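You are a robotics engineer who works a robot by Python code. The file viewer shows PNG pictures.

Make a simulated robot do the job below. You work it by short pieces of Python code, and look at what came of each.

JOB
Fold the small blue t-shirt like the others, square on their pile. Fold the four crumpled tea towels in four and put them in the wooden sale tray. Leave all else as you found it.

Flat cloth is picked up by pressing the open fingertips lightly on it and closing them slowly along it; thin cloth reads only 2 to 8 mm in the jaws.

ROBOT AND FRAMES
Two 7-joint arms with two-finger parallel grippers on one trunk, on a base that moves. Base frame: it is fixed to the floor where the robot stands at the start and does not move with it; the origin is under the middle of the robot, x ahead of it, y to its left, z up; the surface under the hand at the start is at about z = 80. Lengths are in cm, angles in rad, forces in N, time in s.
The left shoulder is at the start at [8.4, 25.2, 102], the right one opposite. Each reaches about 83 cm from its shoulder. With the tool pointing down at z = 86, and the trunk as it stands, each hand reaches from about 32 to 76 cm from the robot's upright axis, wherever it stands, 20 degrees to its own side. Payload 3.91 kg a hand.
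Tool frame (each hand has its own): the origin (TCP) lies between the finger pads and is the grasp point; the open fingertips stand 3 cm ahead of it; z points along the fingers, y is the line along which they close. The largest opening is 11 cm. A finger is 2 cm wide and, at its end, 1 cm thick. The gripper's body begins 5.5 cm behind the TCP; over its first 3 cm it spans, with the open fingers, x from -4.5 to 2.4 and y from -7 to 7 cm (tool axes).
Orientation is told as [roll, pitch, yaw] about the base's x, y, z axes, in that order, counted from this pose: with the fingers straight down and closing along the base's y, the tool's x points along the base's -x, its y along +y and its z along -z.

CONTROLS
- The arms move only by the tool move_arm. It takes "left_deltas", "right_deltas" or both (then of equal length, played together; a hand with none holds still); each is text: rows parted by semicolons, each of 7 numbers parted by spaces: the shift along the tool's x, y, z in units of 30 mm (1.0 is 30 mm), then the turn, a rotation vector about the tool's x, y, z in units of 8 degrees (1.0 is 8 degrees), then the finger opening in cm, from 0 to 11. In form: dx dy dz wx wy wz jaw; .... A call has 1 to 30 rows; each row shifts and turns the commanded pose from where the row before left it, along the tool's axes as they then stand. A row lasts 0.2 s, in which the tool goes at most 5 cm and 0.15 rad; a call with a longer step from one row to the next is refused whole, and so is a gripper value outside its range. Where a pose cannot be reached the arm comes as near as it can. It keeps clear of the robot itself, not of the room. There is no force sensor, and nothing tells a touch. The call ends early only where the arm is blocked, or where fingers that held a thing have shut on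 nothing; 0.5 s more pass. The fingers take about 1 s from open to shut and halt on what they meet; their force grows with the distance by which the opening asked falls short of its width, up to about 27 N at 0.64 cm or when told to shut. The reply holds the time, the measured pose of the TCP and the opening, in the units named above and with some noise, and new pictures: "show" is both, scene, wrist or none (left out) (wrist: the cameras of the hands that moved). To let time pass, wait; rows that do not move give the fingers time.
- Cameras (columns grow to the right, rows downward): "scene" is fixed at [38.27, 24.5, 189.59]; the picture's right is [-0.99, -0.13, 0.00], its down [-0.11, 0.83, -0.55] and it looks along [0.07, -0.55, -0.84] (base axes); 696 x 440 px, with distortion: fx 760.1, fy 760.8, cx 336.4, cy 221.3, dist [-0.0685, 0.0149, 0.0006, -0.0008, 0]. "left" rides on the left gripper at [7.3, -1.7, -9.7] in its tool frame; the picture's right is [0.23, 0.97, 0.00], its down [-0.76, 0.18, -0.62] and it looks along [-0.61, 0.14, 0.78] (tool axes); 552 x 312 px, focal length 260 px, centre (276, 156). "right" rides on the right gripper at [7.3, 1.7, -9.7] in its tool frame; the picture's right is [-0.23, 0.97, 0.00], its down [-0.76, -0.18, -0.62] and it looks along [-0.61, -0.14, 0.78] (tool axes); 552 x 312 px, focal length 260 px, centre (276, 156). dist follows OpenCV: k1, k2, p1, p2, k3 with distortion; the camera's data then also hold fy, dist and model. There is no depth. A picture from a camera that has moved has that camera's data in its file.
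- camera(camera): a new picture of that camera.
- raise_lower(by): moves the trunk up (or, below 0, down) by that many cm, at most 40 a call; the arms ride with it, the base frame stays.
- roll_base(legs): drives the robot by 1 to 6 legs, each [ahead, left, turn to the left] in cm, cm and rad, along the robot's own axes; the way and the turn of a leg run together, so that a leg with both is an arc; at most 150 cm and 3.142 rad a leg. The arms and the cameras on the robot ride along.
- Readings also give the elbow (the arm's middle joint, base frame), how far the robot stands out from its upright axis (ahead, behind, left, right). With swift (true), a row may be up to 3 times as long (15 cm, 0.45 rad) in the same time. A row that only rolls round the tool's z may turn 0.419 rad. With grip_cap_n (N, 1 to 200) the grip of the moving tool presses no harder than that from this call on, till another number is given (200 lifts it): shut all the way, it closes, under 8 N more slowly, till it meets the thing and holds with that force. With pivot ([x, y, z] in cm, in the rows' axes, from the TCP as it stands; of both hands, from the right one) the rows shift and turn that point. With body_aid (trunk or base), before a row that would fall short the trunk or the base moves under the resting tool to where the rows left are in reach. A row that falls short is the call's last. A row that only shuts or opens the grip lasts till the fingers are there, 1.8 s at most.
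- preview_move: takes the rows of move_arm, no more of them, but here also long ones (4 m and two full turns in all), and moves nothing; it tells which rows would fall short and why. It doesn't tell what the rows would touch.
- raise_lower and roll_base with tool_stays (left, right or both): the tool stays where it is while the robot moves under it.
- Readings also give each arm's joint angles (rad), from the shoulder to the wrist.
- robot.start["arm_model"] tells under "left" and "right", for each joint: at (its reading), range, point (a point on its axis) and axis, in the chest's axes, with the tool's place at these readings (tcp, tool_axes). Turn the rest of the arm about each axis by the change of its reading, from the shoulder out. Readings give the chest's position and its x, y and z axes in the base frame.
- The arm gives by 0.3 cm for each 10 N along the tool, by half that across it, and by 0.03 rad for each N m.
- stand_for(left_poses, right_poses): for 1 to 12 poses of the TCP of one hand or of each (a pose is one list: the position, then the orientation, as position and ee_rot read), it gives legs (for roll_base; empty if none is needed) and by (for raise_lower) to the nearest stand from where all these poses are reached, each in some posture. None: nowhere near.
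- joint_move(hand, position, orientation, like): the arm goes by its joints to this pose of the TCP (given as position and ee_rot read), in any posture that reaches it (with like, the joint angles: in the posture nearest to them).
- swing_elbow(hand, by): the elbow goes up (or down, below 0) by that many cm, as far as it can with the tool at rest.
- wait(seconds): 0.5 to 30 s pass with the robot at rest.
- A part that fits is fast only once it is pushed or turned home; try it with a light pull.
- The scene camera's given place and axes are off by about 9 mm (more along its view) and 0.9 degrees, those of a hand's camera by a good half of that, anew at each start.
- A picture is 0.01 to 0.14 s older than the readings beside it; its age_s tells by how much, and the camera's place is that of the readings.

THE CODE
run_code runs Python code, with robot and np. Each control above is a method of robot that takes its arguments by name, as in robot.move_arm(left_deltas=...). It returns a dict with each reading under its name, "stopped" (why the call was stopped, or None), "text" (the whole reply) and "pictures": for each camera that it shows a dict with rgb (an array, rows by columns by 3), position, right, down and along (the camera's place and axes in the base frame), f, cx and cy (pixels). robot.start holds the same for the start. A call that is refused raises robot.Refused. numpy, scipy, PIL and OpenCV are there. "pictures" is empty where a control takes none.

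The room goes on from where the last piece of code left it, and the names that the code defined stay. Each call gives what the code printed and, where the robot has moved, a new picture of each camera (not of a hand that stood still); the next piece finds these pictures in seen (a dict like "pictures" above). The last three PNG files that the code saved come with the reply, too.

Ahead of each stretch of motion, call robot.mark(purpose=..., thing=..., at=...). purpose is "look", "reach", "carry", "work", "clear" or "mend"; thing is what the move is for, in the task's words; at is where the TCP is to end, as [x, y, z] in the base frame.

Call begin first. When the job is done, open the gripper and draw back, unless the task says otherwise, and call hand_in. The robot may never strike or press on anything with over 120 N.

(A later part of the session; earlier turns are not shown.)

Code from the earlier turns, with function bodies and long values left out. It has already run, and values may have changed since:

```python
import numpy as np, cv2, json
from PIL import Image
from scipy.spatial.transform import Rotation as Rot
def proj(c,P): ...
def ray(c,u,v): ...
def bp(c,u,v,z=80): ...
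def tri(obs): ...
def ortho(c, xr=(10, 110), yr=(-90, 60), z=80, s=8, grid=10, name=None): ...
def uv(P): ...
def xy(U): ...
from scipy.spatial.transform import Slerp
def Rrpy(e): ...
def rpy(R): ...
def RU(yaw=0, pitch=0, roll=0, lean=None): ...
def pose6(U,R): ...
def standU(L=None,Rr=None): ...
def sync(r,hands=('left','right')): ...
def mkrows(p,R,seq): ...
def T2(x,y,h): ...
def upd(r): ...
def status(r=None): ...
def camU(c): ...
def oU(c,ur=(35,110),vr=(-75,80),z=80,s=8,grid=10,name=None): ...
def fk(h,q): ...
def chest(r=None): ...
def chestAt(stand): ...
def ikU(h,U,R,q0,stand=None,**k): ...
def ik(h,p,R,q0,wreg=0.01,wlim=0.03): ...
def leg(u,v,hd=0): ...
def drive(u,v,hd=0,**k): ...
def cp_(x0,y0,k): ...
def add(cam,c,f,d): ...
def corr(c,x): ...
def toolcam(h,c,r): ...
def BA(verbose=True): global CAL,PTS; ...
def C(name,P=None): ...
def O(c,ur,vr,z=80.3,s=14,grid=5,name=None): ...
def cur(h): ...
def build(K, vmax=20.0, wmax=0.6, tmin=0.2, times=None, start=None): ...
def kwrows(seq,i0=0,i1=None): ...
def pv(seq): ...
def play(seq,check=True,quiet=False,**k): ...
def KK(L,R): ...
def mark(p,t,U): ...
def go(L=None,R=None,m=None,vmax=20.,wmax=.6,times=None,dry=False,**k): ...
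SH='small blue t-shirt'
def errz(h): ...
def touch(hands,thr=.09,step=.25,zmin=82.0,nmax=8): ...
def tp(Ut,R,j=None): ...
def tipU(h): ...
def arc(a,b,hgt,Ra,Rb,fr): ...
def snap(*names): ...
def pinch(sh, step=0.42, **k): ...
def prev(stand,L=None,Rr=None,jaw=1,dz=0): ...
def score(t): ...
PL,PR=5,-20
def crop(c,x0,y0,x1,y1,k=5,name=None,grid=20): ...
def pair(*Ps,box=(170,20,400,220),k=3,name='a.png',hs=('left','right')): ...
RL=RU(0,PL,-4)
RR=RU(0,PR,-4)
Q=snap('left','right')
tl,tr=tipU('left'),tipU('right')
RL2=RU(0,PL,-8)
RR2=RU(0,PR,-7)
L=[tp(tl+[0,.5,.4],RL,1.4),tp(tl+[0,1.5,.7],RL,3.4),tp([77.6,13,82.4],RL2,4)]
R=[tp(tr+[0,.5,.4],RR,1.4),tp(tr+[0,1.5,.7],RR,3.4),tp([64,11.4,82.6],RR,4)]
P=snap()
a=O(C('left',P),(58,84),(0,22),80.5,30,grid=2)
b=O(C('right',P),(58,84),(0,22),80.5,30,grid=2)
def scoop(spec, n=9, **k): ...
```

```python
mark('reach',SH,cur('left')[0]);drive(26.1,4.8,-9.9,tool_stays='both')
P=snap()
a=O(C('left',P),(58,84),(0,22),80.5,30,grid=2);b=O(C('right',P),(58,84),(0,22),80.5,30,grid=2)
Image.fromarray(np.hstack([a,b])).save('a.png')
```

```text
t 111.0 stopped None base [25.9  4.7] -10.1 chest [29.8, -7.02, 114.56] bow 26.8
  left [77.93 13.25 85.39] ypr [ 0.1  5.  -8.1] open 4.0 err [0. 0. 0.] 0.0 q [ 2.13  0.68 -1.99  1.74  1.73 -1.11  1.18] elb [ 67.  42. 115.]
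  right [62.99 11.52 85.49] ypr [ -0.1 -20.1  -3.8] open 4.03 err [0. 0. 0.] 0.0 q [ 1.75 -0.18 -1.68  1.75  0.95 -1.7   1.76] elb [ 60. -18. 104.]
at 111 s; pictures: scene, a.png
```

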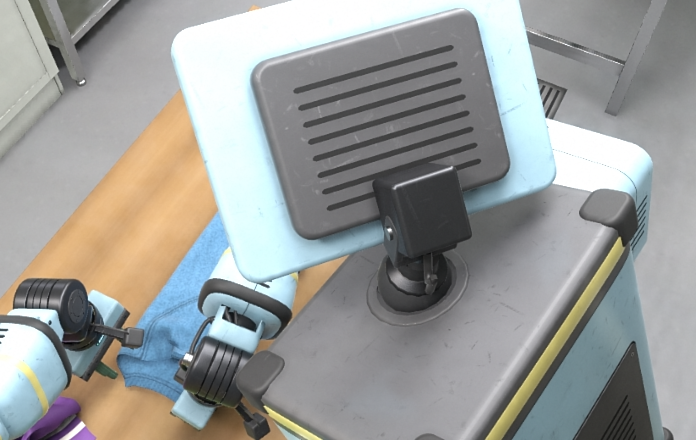

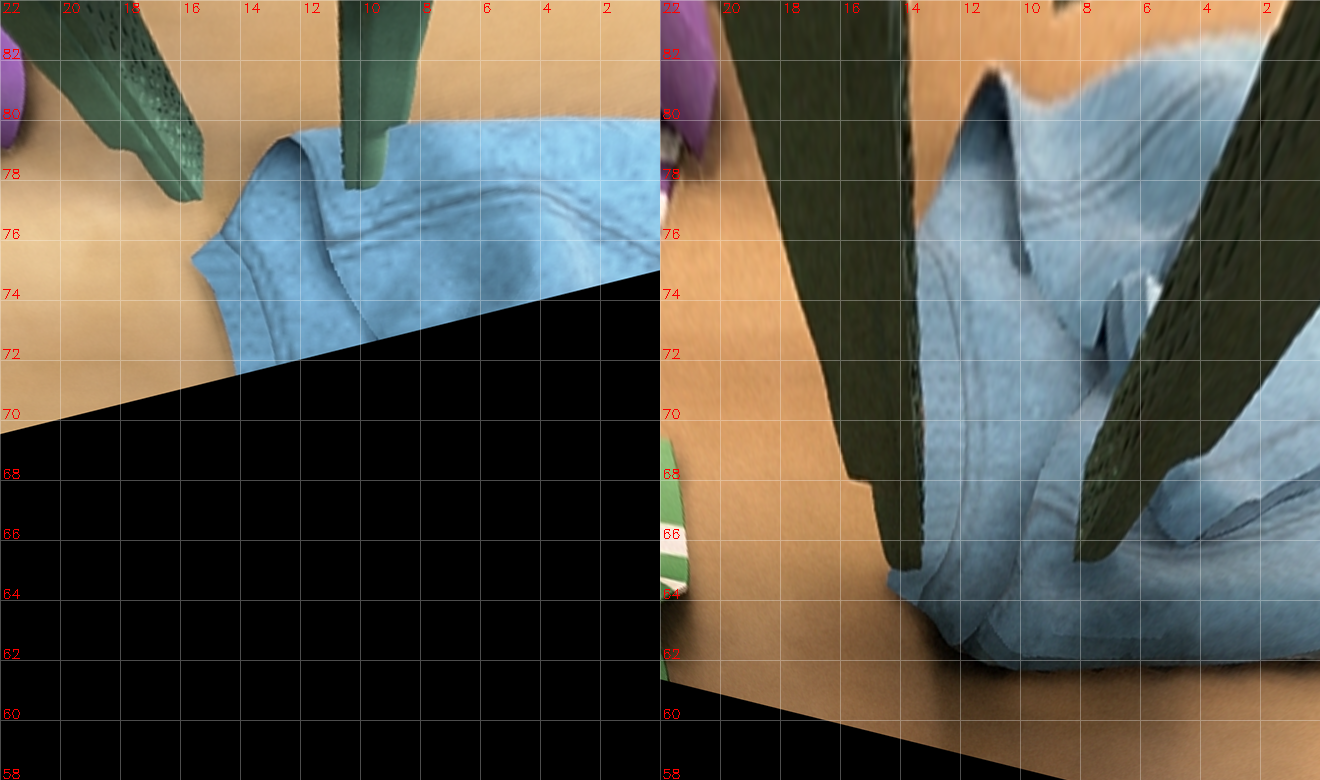

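```python
RR2=RU(0,PR,-8)
r=go([tp([77.6,12.65,80.5],RL2)],[tp([63.9,11.35,80.95],RR2)],m=('mend',SH),vmax=4)
touch(['left','right'],step=.2,thr=.1)
P=snap('left','right')
mark('work',SH,cur('left')[0])
r=scoop({'left':((0,-1),RU(0,PL,-13)),'right':((0,-1),RU(0,PR,-13))})
Q=snap('left','right');pair(P,Q)
```

```text
rows 3
t 112.0 stopped None base [25.9  4.7] -10.1 chest [29.81, -6.98, 114.56] bow 26.8
  left [77.88 13.1  83.46] ypr [ 0.1  5.  -8. ] open 3.98 err [0.02 0.04 0.  ] 0.1 q [ 2.09  0.66 -2.    1.72  1.7  -1.08  1.18] elb [ 67.  42. 114.]
  right [62.89 11.77 83.78] ypr [  0.1 -19.9  -7.9] open 4.03 err [0.01 0.   0.04] 0.2 q [ 1.73 -0.22 -1.72  1.67  0.95 -1.73  1.76] elb [ 59. -16. 104.]
{'left': (np.float64(83.26), np.float64(0.18)), 'right': (np.float64(83.54), np.float64(0.14))}
rows 9
t 119.5 stopped None base [25.9  4.7] -10.1 chest [29.74, -6.96, 114.55] bow 26.8
  left [77.85 11.55 83.36] ypr [ -0.1   4.8 -13.1] open 0.59 err [-0.    0.08  0.15] 0.2 q [ 2.06  0.67 -1.96  1.72  1.71 -1.02  1.16] elb [ 67.  42. 113.]
  right [62.85 10.23 83.66] ypr [ -0.1 -20.3 -12.9] open 0.48 err [-0.05  0.05  0.16] 0.3 q [ 1.74 -0.23 -1.74  1.67  0.97 -1.8   1.77] elb [ 59. -16. 104.]
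at 120 s; pictures: scene, right, left, a.png
```

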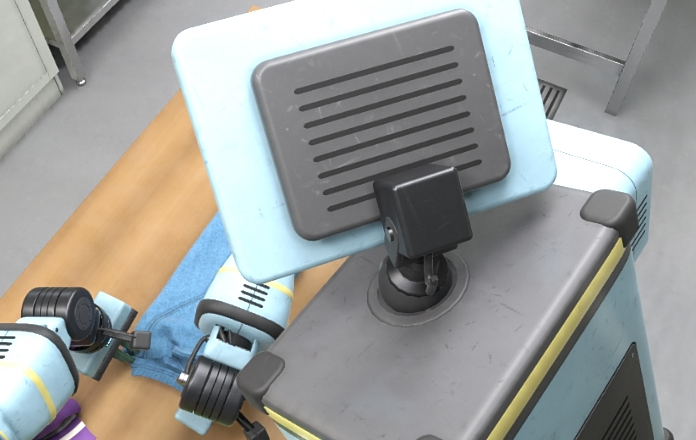

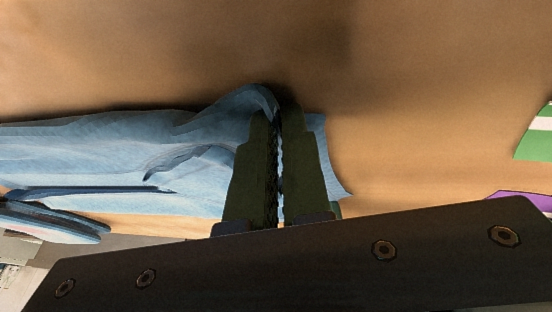

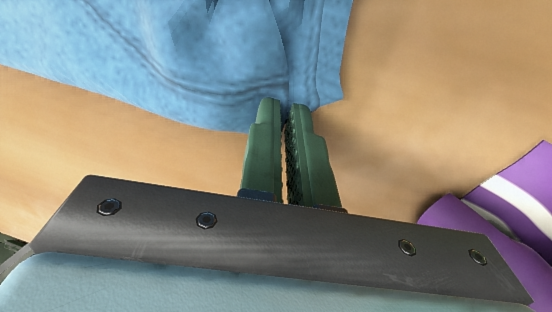

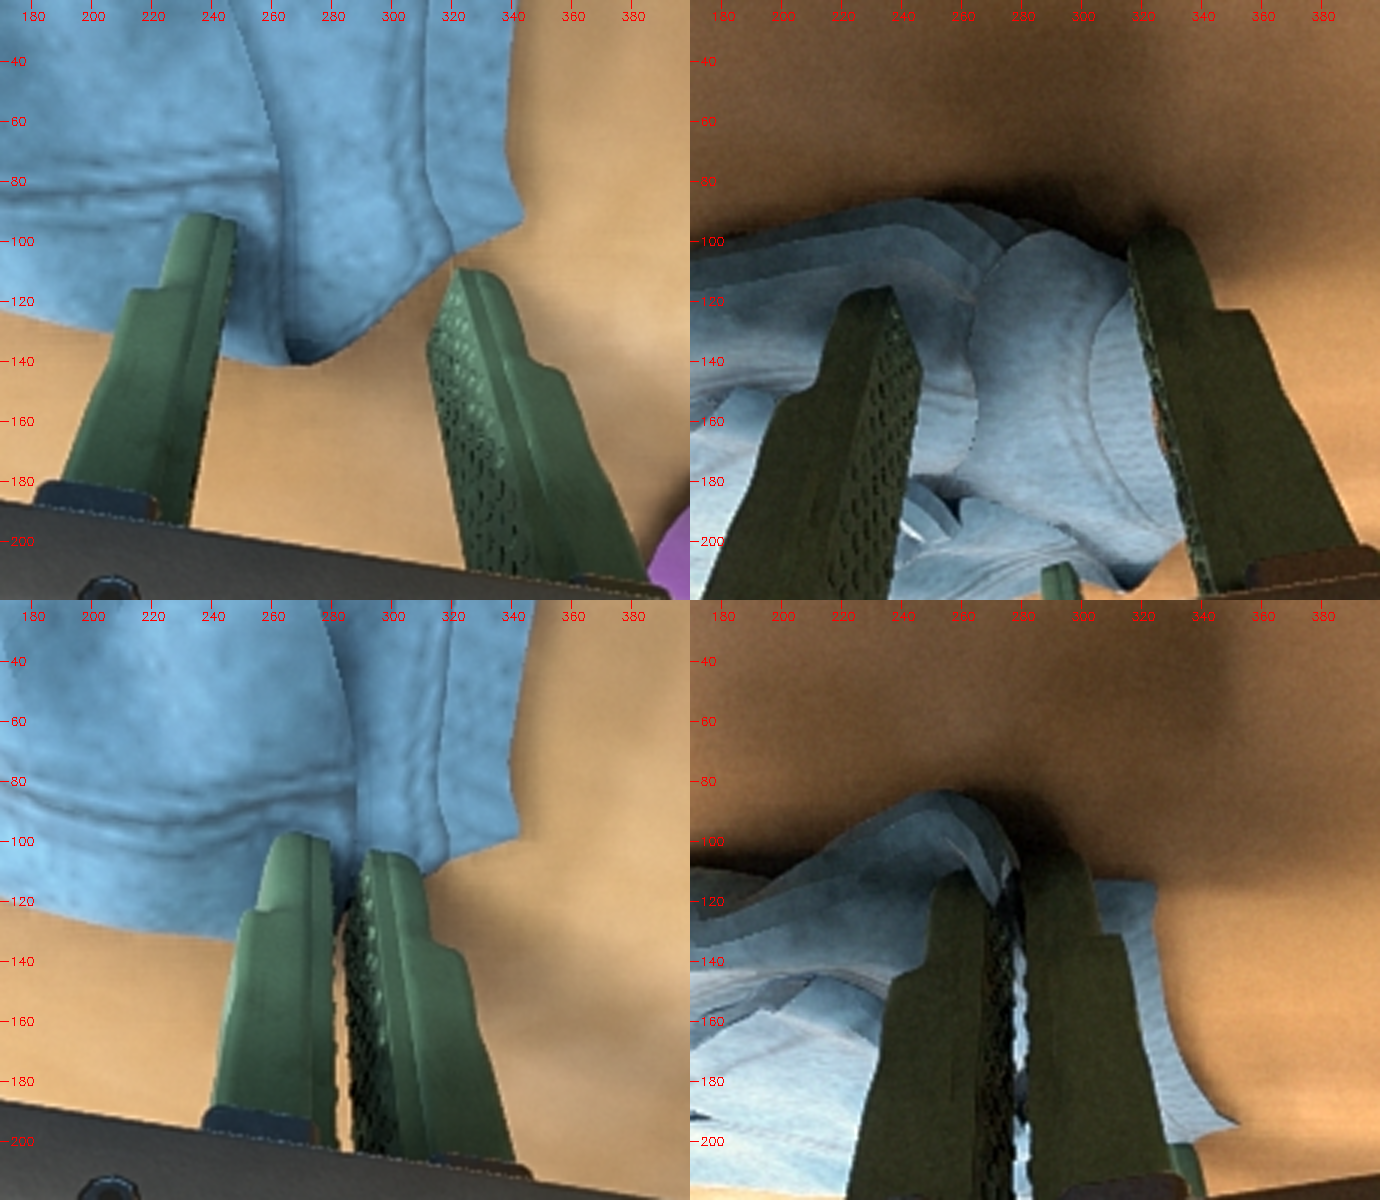

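```python
tl,tr=tipU('left'),tipU('right')
r=go([tp(tl+[0,-.3,3],RU(0,PL,-6))],[tp(tr+[0,-.3,2.9],RU(0,PR,-6))],vmax=6,m=('work',SH))
mark('work',SH,cur('left')[0]+[0,7.5,0]);drive(25.9,12.2,-10)
P=snap()
```

```text
rows 3
t 120.6 stopped None base [25.9  4.7] -10.1 chest [29.78, -6.99, 114.61] bow 26.8
  left [77.8  10.89 86.26] ypr [ 0.1  5.1 -6. ] open 0.25 err [-0.06  0.08 -0.01] 0.2 q [ 2.15  0.59 -1.99  1.71  1.75 -1.14  1.22] elb [ 68.  40. 116.]
  right [62.86  9.52 86.51] ypr [  0.2 -20.   -6.1] open 0.45 err [-0.01  0.    0.06] 0.2 q [ 1.78 -0.14 -1.67  1.8   0.98 -1.75  1.76] elb [ 60. -19. 105.]
t 122.2 stopped None base [25.7 12.2] -10.0 chest [32.49, 0.1, 114.61] bow 26.7
  left [77.87 18.64 86.31] ypr [ 0.3  5.  -6.1] open 0.25 err [0. 0. 0.] 0.0 q [ 2.15  0.59 -1.99  1.71  1.75 -1.14  1.22] elb [ 68.  47. 116.]
  right [62.89 17.24 86.53] ypr [  0.4 -20.   -6.2] open 0.45 err [0. 0. 0.] 0.0 q [ 1.78 -0.14 -1.67  1.8   0.98 -1.75  1.76] elb [ 60. -11. 105.]
at 122 s; pictures: scene, right, left
```

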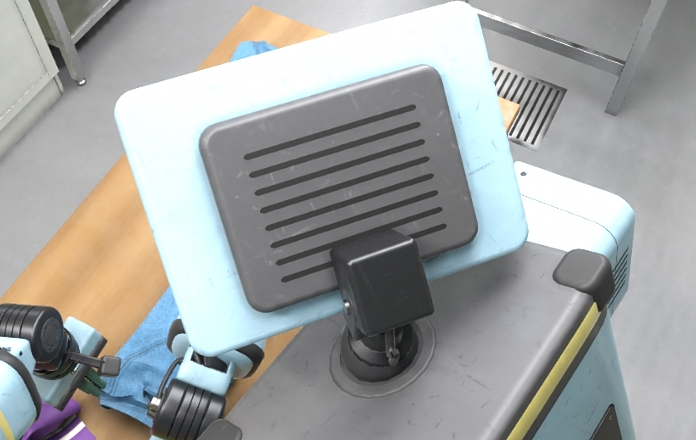

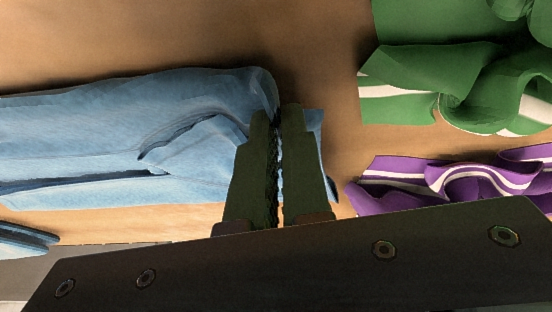

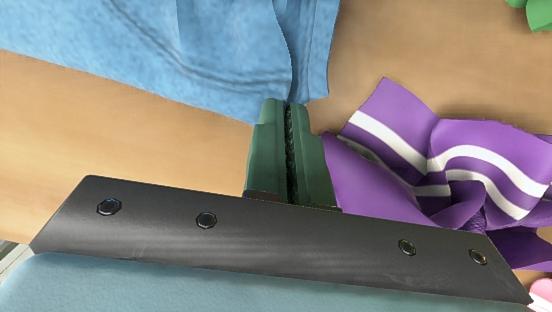

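```python
pair(P,box=(190,20,400,220),k=4);crop(P['scene'],60,310,200,440,7,'b.png');
```

```text
at 122 s; pictures: a.png, b.png
```

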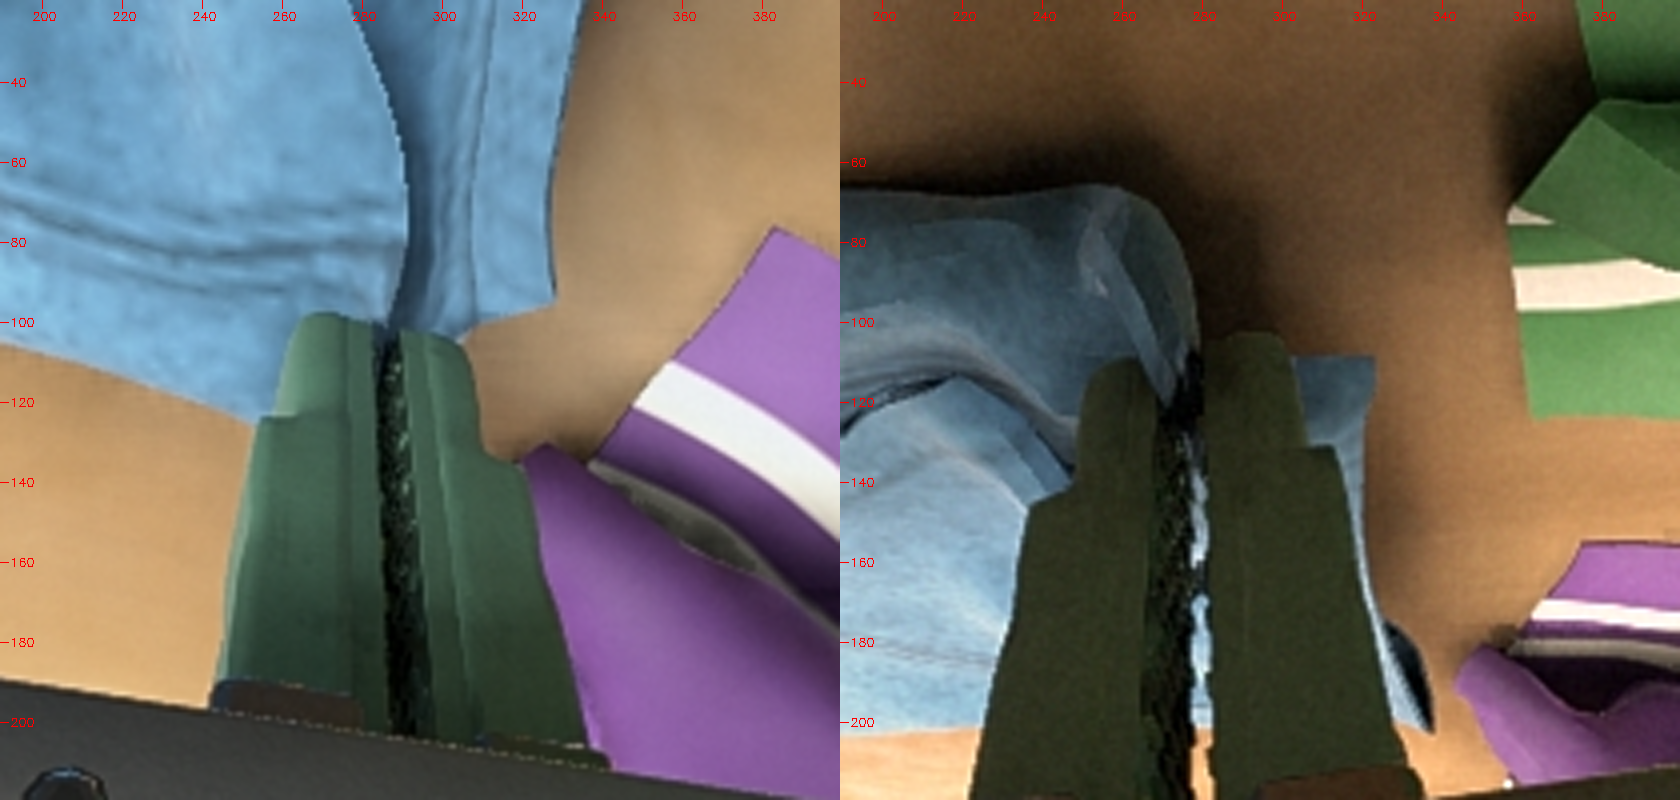

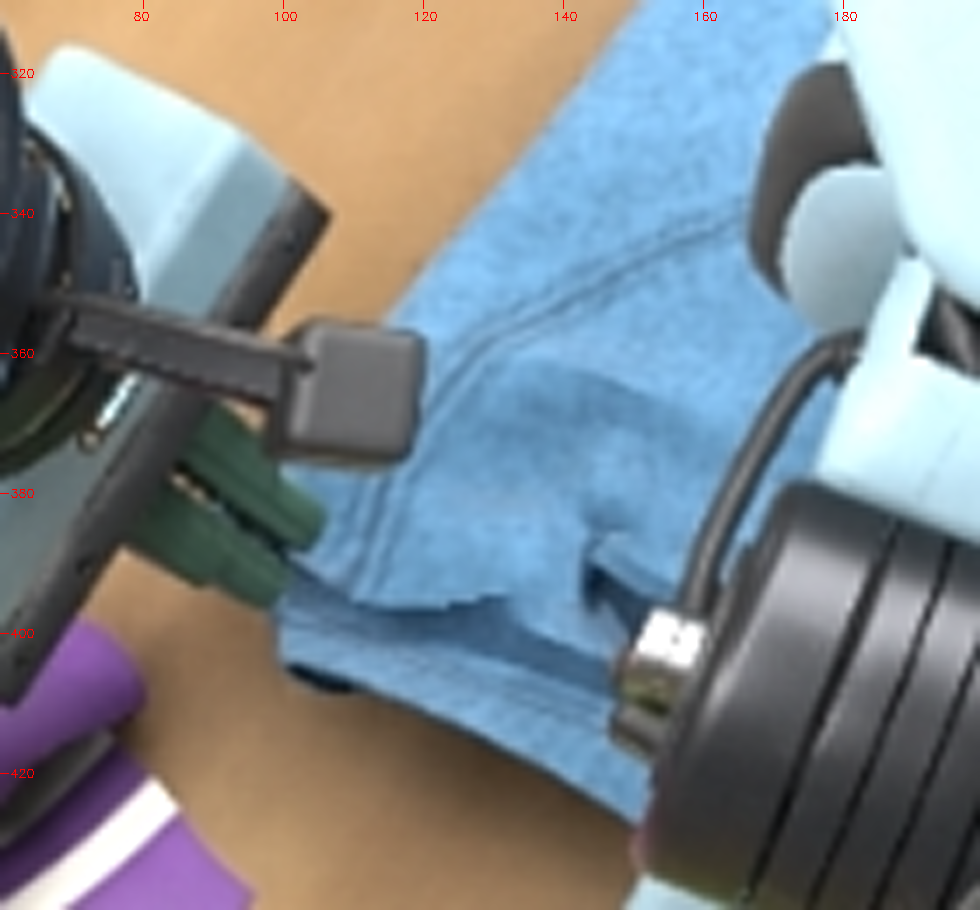

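```python
tl,tr=tipU('left'),tipU('right');print(tl,tr)
L=[tp([77.7,16,87],RU(0,PL,-3)),tp([77.7,11.5,89.8],RU(0,PL,0)),tp([77.7,7,90.5],RU(0,PL,0))]
R=[tp([63.8,14.8,87.4],RU(0,PR,-3)),tp([63.8,10.4,90.2],RU(0,PR,0)),tp([63.8,6,90.9],RU(0,PR,0))]
r=go(L,R,vmax=10,m=('work',SH))
mark('work',SH,[77.7,-10,93]);drive(26,-4.5,-10)
P=snap()
for st in (None,(26,-10,-10),(27,-12,-15)):
    print(prev(st,[tp([77.7,-17,82.7],RU(0,PL,0)),tp([77.7,-19,81],RU(0,PL,12))],[tp([63.8,-17.5,83],RU(0,PR,0)),tp([63.8,-19,81],RU(0,PR,12))]))
```

```text
[77.61139672 18.31612393 83.33843857] [63.91648681 16.92795702 83.72727986]
rows 8
t 124.3 stopped None base [25.7 12.2] -10.0 chest [32.48, 0.08, 114.63] bow 26.7
  left [77.99  6.97 93.55] ypr [ 0.2  5.  -0.1] open 0.25 err [ 0.03 -0.03  0.06] 0.2 q [ 2.23  0.23 -1.9   1.44  1.89 -1.35  1.3 ] elb [ 69.  35. 119.]
  right [62.77  6.01 93.76] ypr [ -0.1 -19.8  -0.2] open 0.45 err [-0.01  0.01  0.04] 0.3 q [ 1.91  0.26 -1.54  2.19  1.13 -1.7   1.72] elb [ 59. -25. 110.]
t 126.5 stopped None base [26.3 -4.2] -9.7 chest [27.04, -15.63, 114.63] bow 26.7
  left [78.44 -9.47 93.45] ypr [ 0.4  5.1 -0.1] open 0.25 err [0. 0. 0.] 0.0 q [ 2.23  0.23 -1.9   1.44  1.89 -1.35  1.3 ] elb [ 70.  19. 119.]
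  right [ 63.25 -10.52  93.74] ypr [  0.1 -19.8  -0.3] open 0.45 err [0. 0. 0.] 0.0 q [ 1.91  0.26 -1.54  2.19  1.13 -1.7   1.72] elb [ 60. -41. 110.]
every row is in reach
every row is in reach
every row is in reach
at 127 s; pictures: scene, right, left
```

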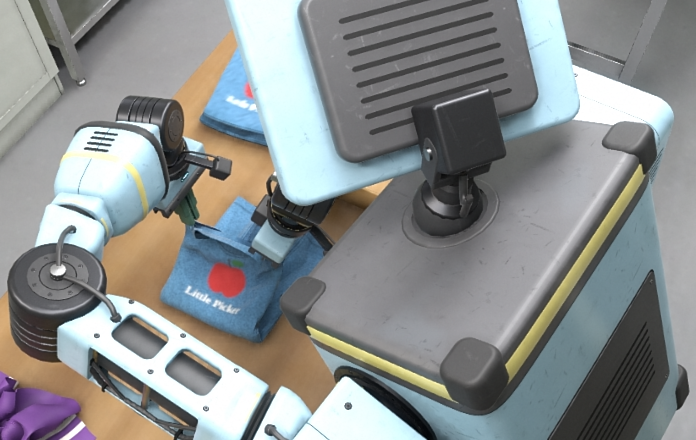

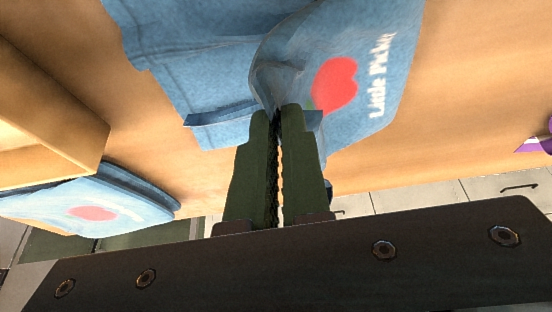

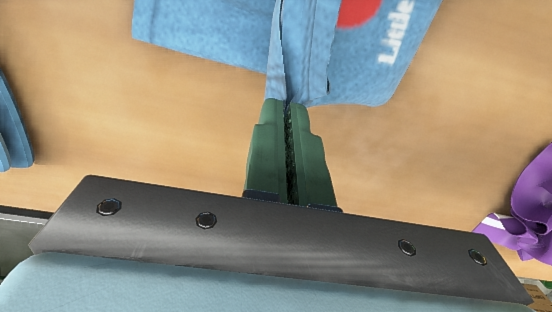

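```python
a=[O(C(n,P),(56,86),(-26,8),80.7,17,grid=2) for n in('scene','left','right')]
Image.fromarray(np.hstack(a)).save('a.png')
```

```text
at 127 s; pictures: a.png
```

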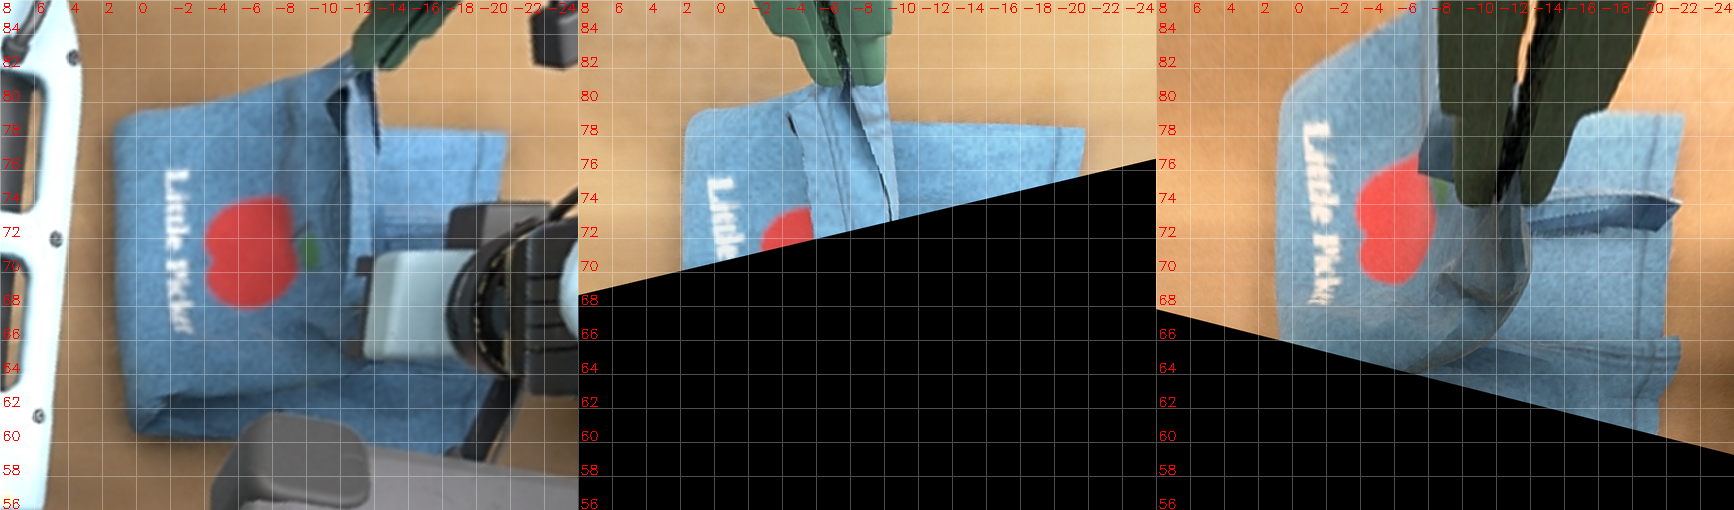

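```python
L=[tp([77.3,-13.5,86.8],RU(0,PL,4)),tp([76.6,-17,82.6],RU(0,PL,10))]
R=[tp([63.4,-14.2,87.2],RU(0,PR,4)),tp([62.6,-17.5,83.1],RU(0,PR,10))]
r=go(L,R,vmax=7,m=('work',SH))
P=snap()
a=[O(C(n,P),(56,86),(-26,8),81.5,17,grid=2) for n in('scene','left','right')]
Image.fromarray(np.hstack(a)).save('a.png');pair(P,box=(120,0,440,220),k=2.6,name='b.png')
```

```text
rows 9
t 128.8 stopped None base [26.3 -4.3] -9.7 chest [26.97, -15.72, 114.6] bow 26.8
  left [ 76.78 -17.64  85.58] ypr [ 0.1  5.1 10. ] open 0.25 err [-0.08 -0.12  0.04] 0.1 q [ 2.06 -0.14 -1.96  1.03  1.84 -1.44  1.28] elb [ 68.   7. 113.]
  right [ 61.61 -18.17  85.9 ] ypr [  0.1 -19.9  10. ] open 0.45 err [ 0.02 -0.14  0.02] 0.2 q [ 1.74  0.64 -1.66  2.36  0.87 -1.38  1.56] elb [ 52. -52. 105.]
at 129 s; pictures: scene, right, left, a.png, b.png
```

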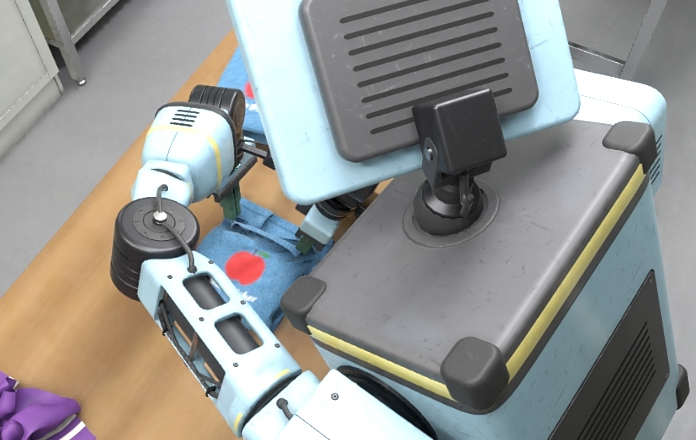

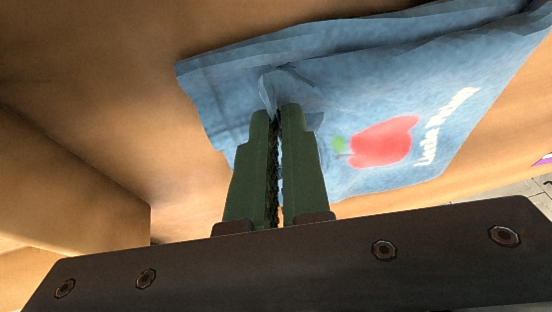

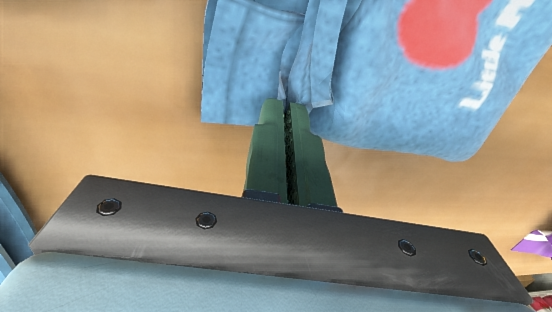

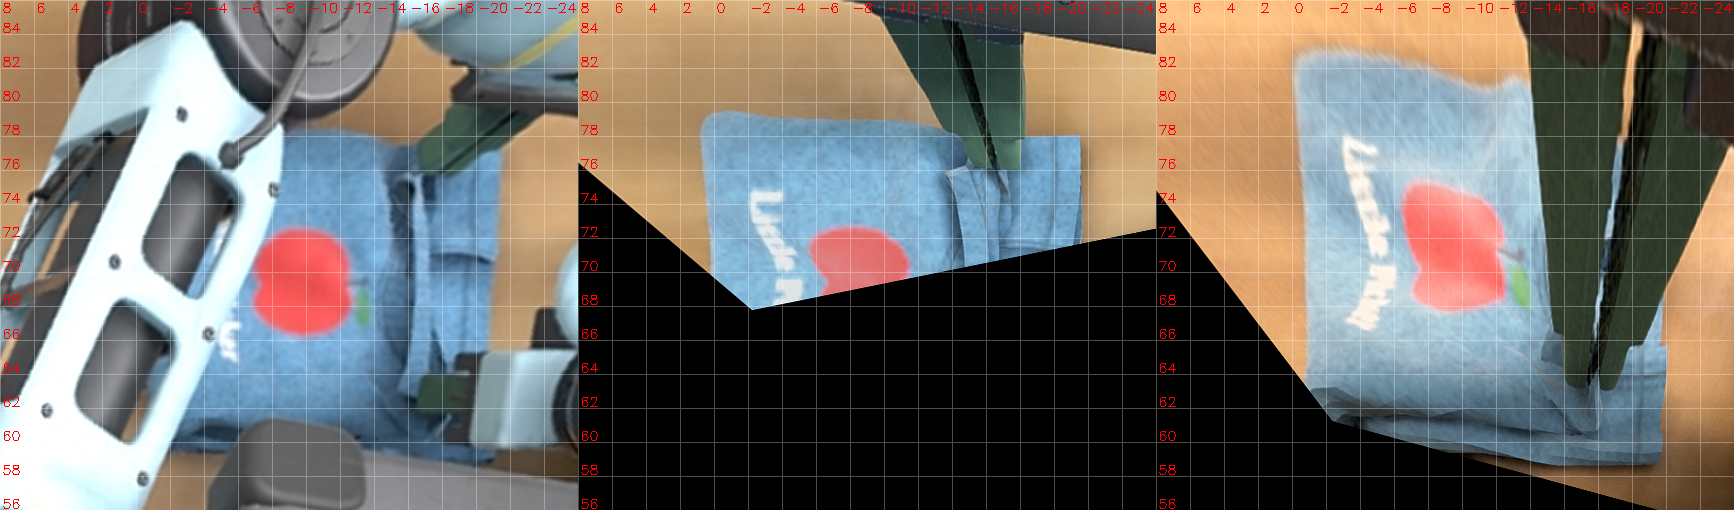

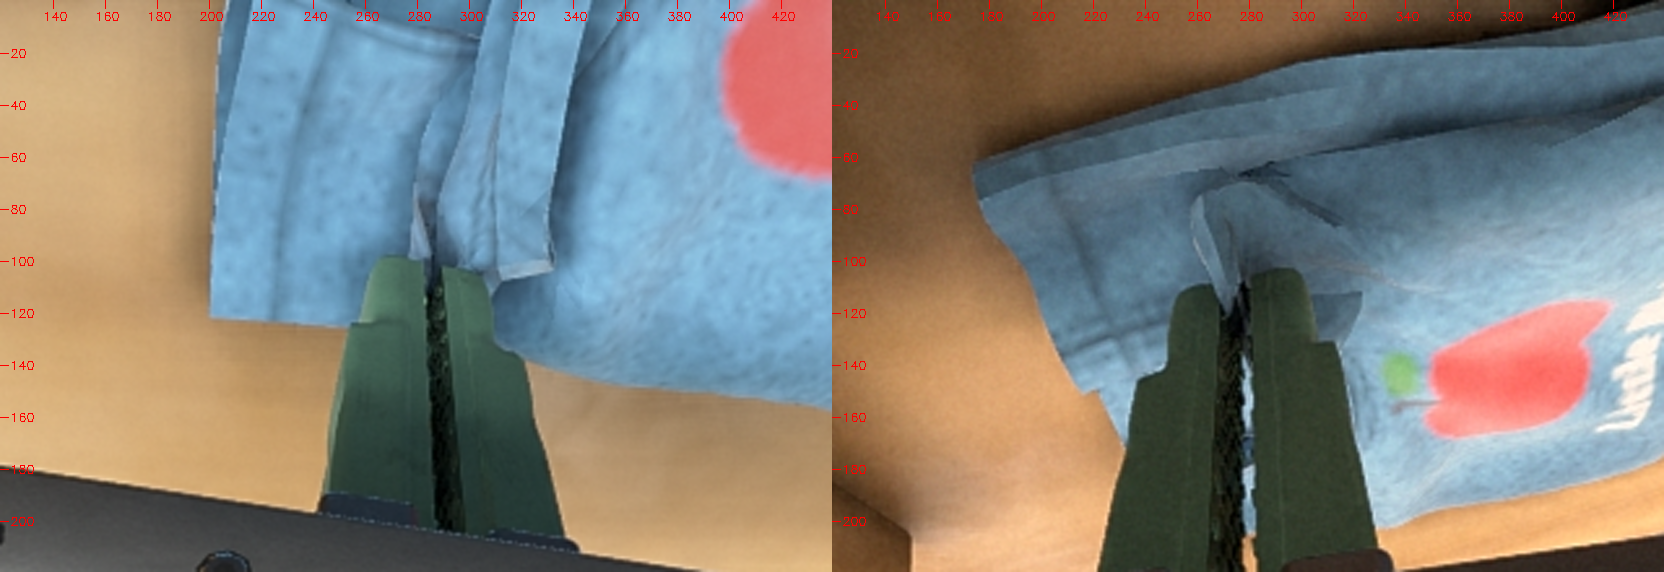

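```python
RL=RU(0,PL,12);RR=RU(0,PR,12)
r=go([tp([76.2,-18.8,82.5],RL)],[tp([61.8,-19.2,83.0],RR)],vmax=4,m=('work',SH))
seq={'left':[tp([76.2,-19.1,82.6],RL,1.2),tp([76.2,-19.6,82.8],RL,2),tp([76.2,-20.4,83.1],RL,2.2),tp([76.2,-21.2,83.7],RL,2.2),tp([76.2,-21.6,85],RL,2.2)],
'right':[tp([61.8,-19.5,83.1],RR,1.2),tp([61.8,-20,83.3],RR,2),tp([61.8,-20.8,83.6],RR,2.2),tp([61.8,-21.6,84.2],RR,2.2),tp([61.8,-22,85.5],RR,2.2)]}
mark('clear',SH,[76,-15,93]);r=play(seq)
r=go([tp([76,-19,88.5],RU(0,PL,5),3),tp([75,-13,90],RU(-8,PL,0),3)],[tp([61.5,-21,89],RU(0,PR,5),3),tp([60,-21,91],RU(0,PR,0),3)],vmax=12)
P=snap()
a=[O(C(n,P),(56,86),(-26,8),82,17,grid=2) for n in('scene','left','right')]
Image.fromarray(np.hstack(a)).save('a.png')
```

```text
rows 3
t 130.4 stopped None base [26.3 -4.3] -9.7 chest [26.98, -15.7, 114.63] bow 26.7
  left [ 76.42 -19.5   85.51] ypr [ 0.   4.9 11.8] open 0.25 err [-0.04 -0.07  0.09] 0.2 q [ 2.05 -0.23 -1.98  0.91  1.86 -1.48  1.25] elb [ 66.   4. 113.]
  right [ 60.79 -19.92  85.79] ypr [ -0.1 -20.   12.2] open 0.45 err [-0.   -0.09  0.03] 0.2 q [ 1.72  0.74 -1.66  2.4   0.85 -1.32  1.52] elb [ 50. -54. 105.]
PREVIEW left hand would fall short: row 5 (row 5: the arm would meet the robot's body; short by 1.3 cm and 0.0 rad; the last pose is in reach with the trunk moved by -5.0 cm; with body_aid the robot looks for a place from which the rows are in reach)
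Traceback (most recent call last):
  File "code63", line 6, in <module>
    mark('clear',SH,[76,-15,93]);r=play(seq)
                                   ~~~~^^^^^
  File "code18", line 38, in play
    if 'short' in t: print('PREVIEW',t); raise Exception('would fall short')
                                         ^^^^^^^^^^^^^^^^^^^^^^^^^^^^^^^^^^^
Exception: would fall short
at 131 s; pictures: scene, right, left
```

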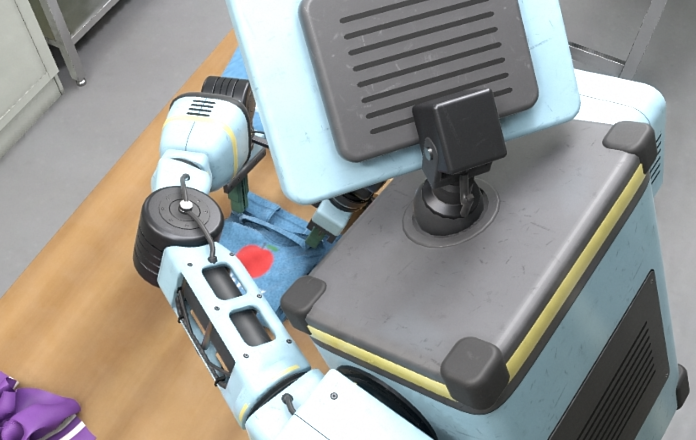

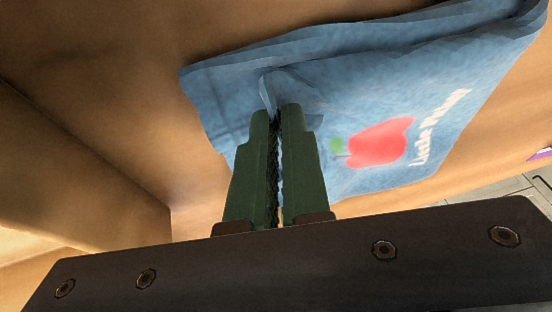

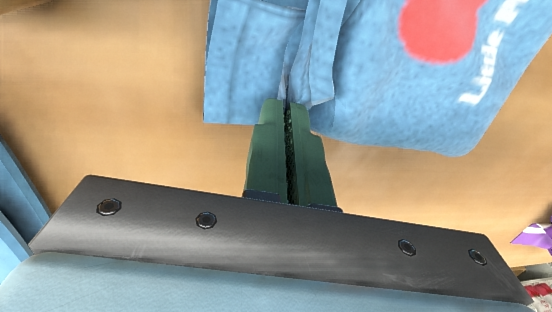

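```python
mark('work',SH,cur('left')[0]);drive(26.5,-12,-14,tool_stays='both')
L=[tp([76.2,-18.3,87],RU(0,PL,8)),tp([76.2,-18.2,92.3],RU(0,PL,8)),tp([76.2,-20.0,88],RU(0,PL,10)),tp([76.2,-20.9,83.6],RL)]
R=[tp([61.8,-18.7,87.5],RU(0,PR,8)),tp([61.8,-18.6,92.8],RU(0,PR,8)),tp([61.8,-20.4,88.5],RU(0,PR,10)),tp([61.8,-21.3,84.1],RR)]
r=go(L,R,vmax=8,m=('work',SH))
P=snap()
a=[O(C(n,P),(56,86),(-30,4),81.5,17,grid=2) for n in('scene','left','right')]
Image.fromarray(np.hstack(a)).save('a.png')
```

```text
t 133.0 stopped None base [ 26.4 -11.8] -14.0 chest [24.22, -23.23, 114.65] bow 26.7
  left [ 76.34 -19.56  85.47] ypr [ 0.1  4.9 11.9] open 0.25 err [0. 0. 0.] 0.0 q [ 2.14  0.13 -2.02  1.39  1.82 -1.38  1.42] elb [ 71.   4. 116.]
  right [ 60.72 -19.91  85.73] ypr [ -0.  -20.2  11.8] open 0.45 err [0. 0. 0.] 0.0 q [ 1.7   0.38 -1.65  2.25  0.84 -1.42  1.61] elb [ 53. -55. 103.]
rows 12
t 136.0 stopped None base [ 26.4 -11.8] -14.0 chest [24.2, -23.27, 114.61] bow 26.8
  left [ 76.41 -21.56  86.48] ypr [ 0.1  5.  12.2] open 0.25 err [-0.05 -0.04 -0.04] 0.2 q [ 2.14  0.08 -2.    1.32  1.84 -1.41  1.41] elb [ 71.   3. 116.]
  right [ 60.78 -22.    86.84] ypr [ -0.2 -20.1  11.9] open 0.45 err [-0.02 -0.07 -0.02] 0.3 q [ 1.71  0.45 -1.61  2.29  0.88 -1.43  1.58] elb [ 52. -57. 104.]
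at 136 s; pictures: scene, right, left, a.png
```

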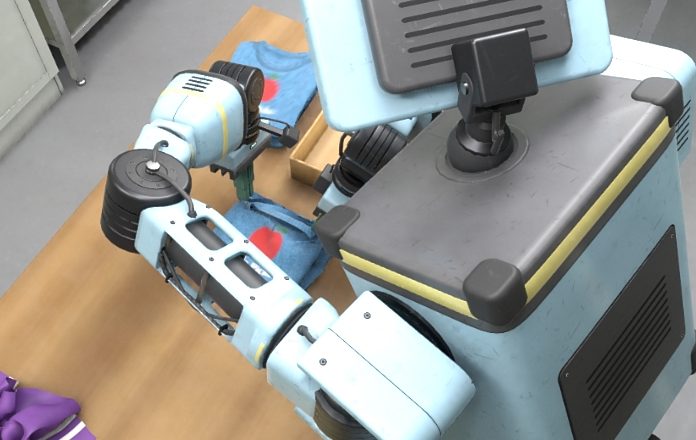

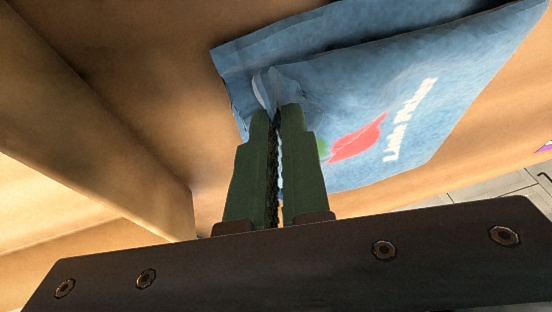

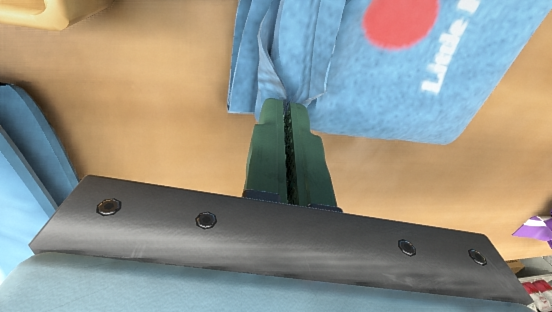

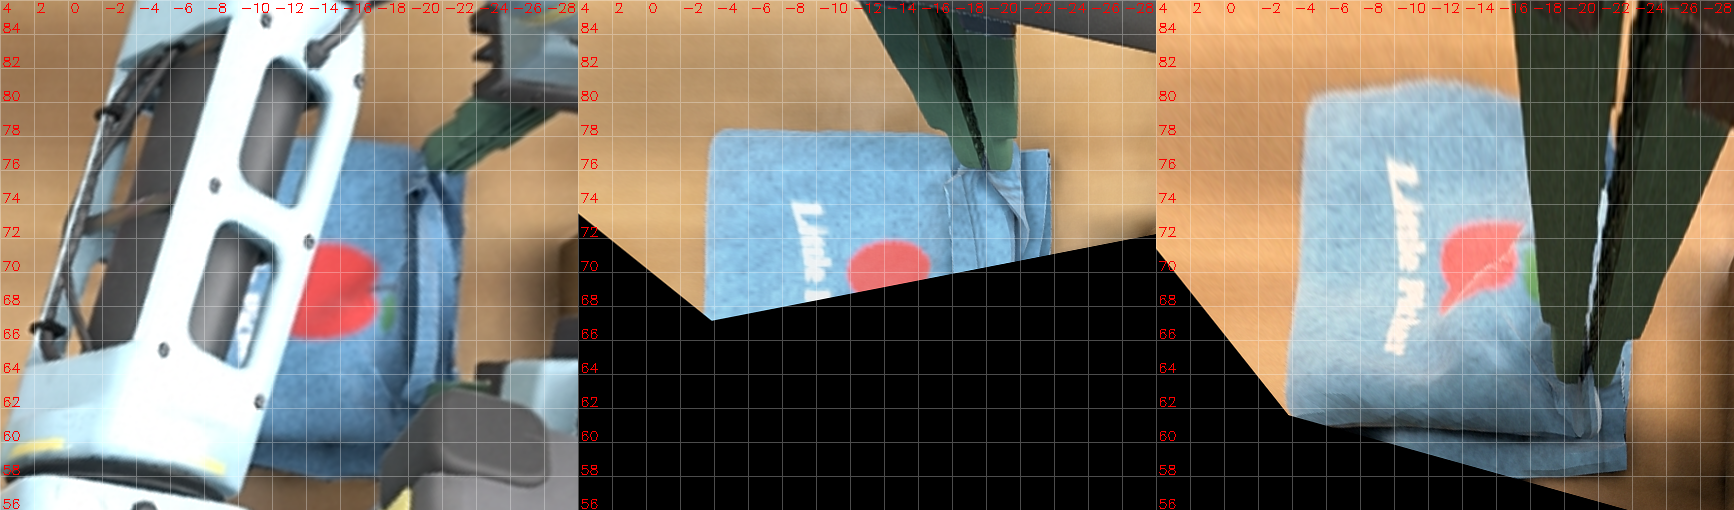

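```python
seq={'left':[tp([76.2,-21,83.2],RL,0),tp([76.2,-21.3,83.1],RL,1.2),tp([76.2,-21.8,83.2],RL,2),tp([76.2,-22.6,83.4],RL,2.2),tp([76.2,-23.4,84],RL,2.2),tp([76.2,-23.6,85.5],RL,2.2)],
'right':[tp([61.6,-21.4,83.7],RR,0),tp([61.6,-21.7,83.6],RR,1.2),tp([61.6,-22.2,83.7],RR,2),tp([61.6,-23,83.9],RR,2.2),tp([61.6,-23.8,84.5],RR,2.2),tp([61.6,-24,86],RR,2.2)]}
mark('clear',SH,[76,-15,93]);r=play(seq)
r=go([tp([75,-21,88.5],RU(0,PL,5),3),tp([73,-16,90],RU(0,PL,0),3)],[tp([60.5,-23,89],RU(0,PR,5),3),tp([58,-22,91],RU(0,PR,0),3)],vmax=12)
P=snap()
a=[O(C(n,P),(56,86),(-30,4),82,17,grid=2) for n in('scene','left','right')]
Image.fromarray(np.hstack(a)).save('a.png')
```

```text
rows 6
t 138.2 stopped None base [ 26.4 -11.8] -14.0 chest [24.18, -23.22, 114.71] bow 26.6
  left [ 76.44 -24.27  88.4 ] ypr [ 0.1  5.  12. ] open 2.04 err [-0.01 -0.04 -0.02] 0.1 q [ 2.15  0.   -1.98  1.22  1.88 -1.46  1.38] elb [ 70.   0. 116.]
  right [ 60.54 -24.66  88.8 ] ypr [  0.1 -19.9  12. ] open 2.24 err [-0.06 -0.04  0.04] 0.1 q [ 1.74  0.55 -1.57  2.35  0.94 -1.42  1.52] elb [ 51. -59. 105.]
rows 5
t 139.7 stopped None base [ 26.4 -11.8] -14.0 chest [24.2, -23.23, 114.63] bow 26.7
  left [ 73.21 -16.    93.02] ypr [ 0.   4.7 -0.1] open 2.94 err [-0.05 -0.    0.03] 0.3 q [ 2.28  0.41 -1.93  1.78  1.83 -1.28  1.53] elb [ 71.  14. 120.]
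  right [ 56.95 -22.07  93.86] ypr [ -0.1 -20.1   0.1] open 2.94 err [-0.02 -0.07  0.04] 0.1 q [ 1.92  0.28 -1.56  2.4   1.14 -1.74  1.82] elb [ 56. -52. 110.]
at 140 s; pictures: scene, right, left, a.png
```

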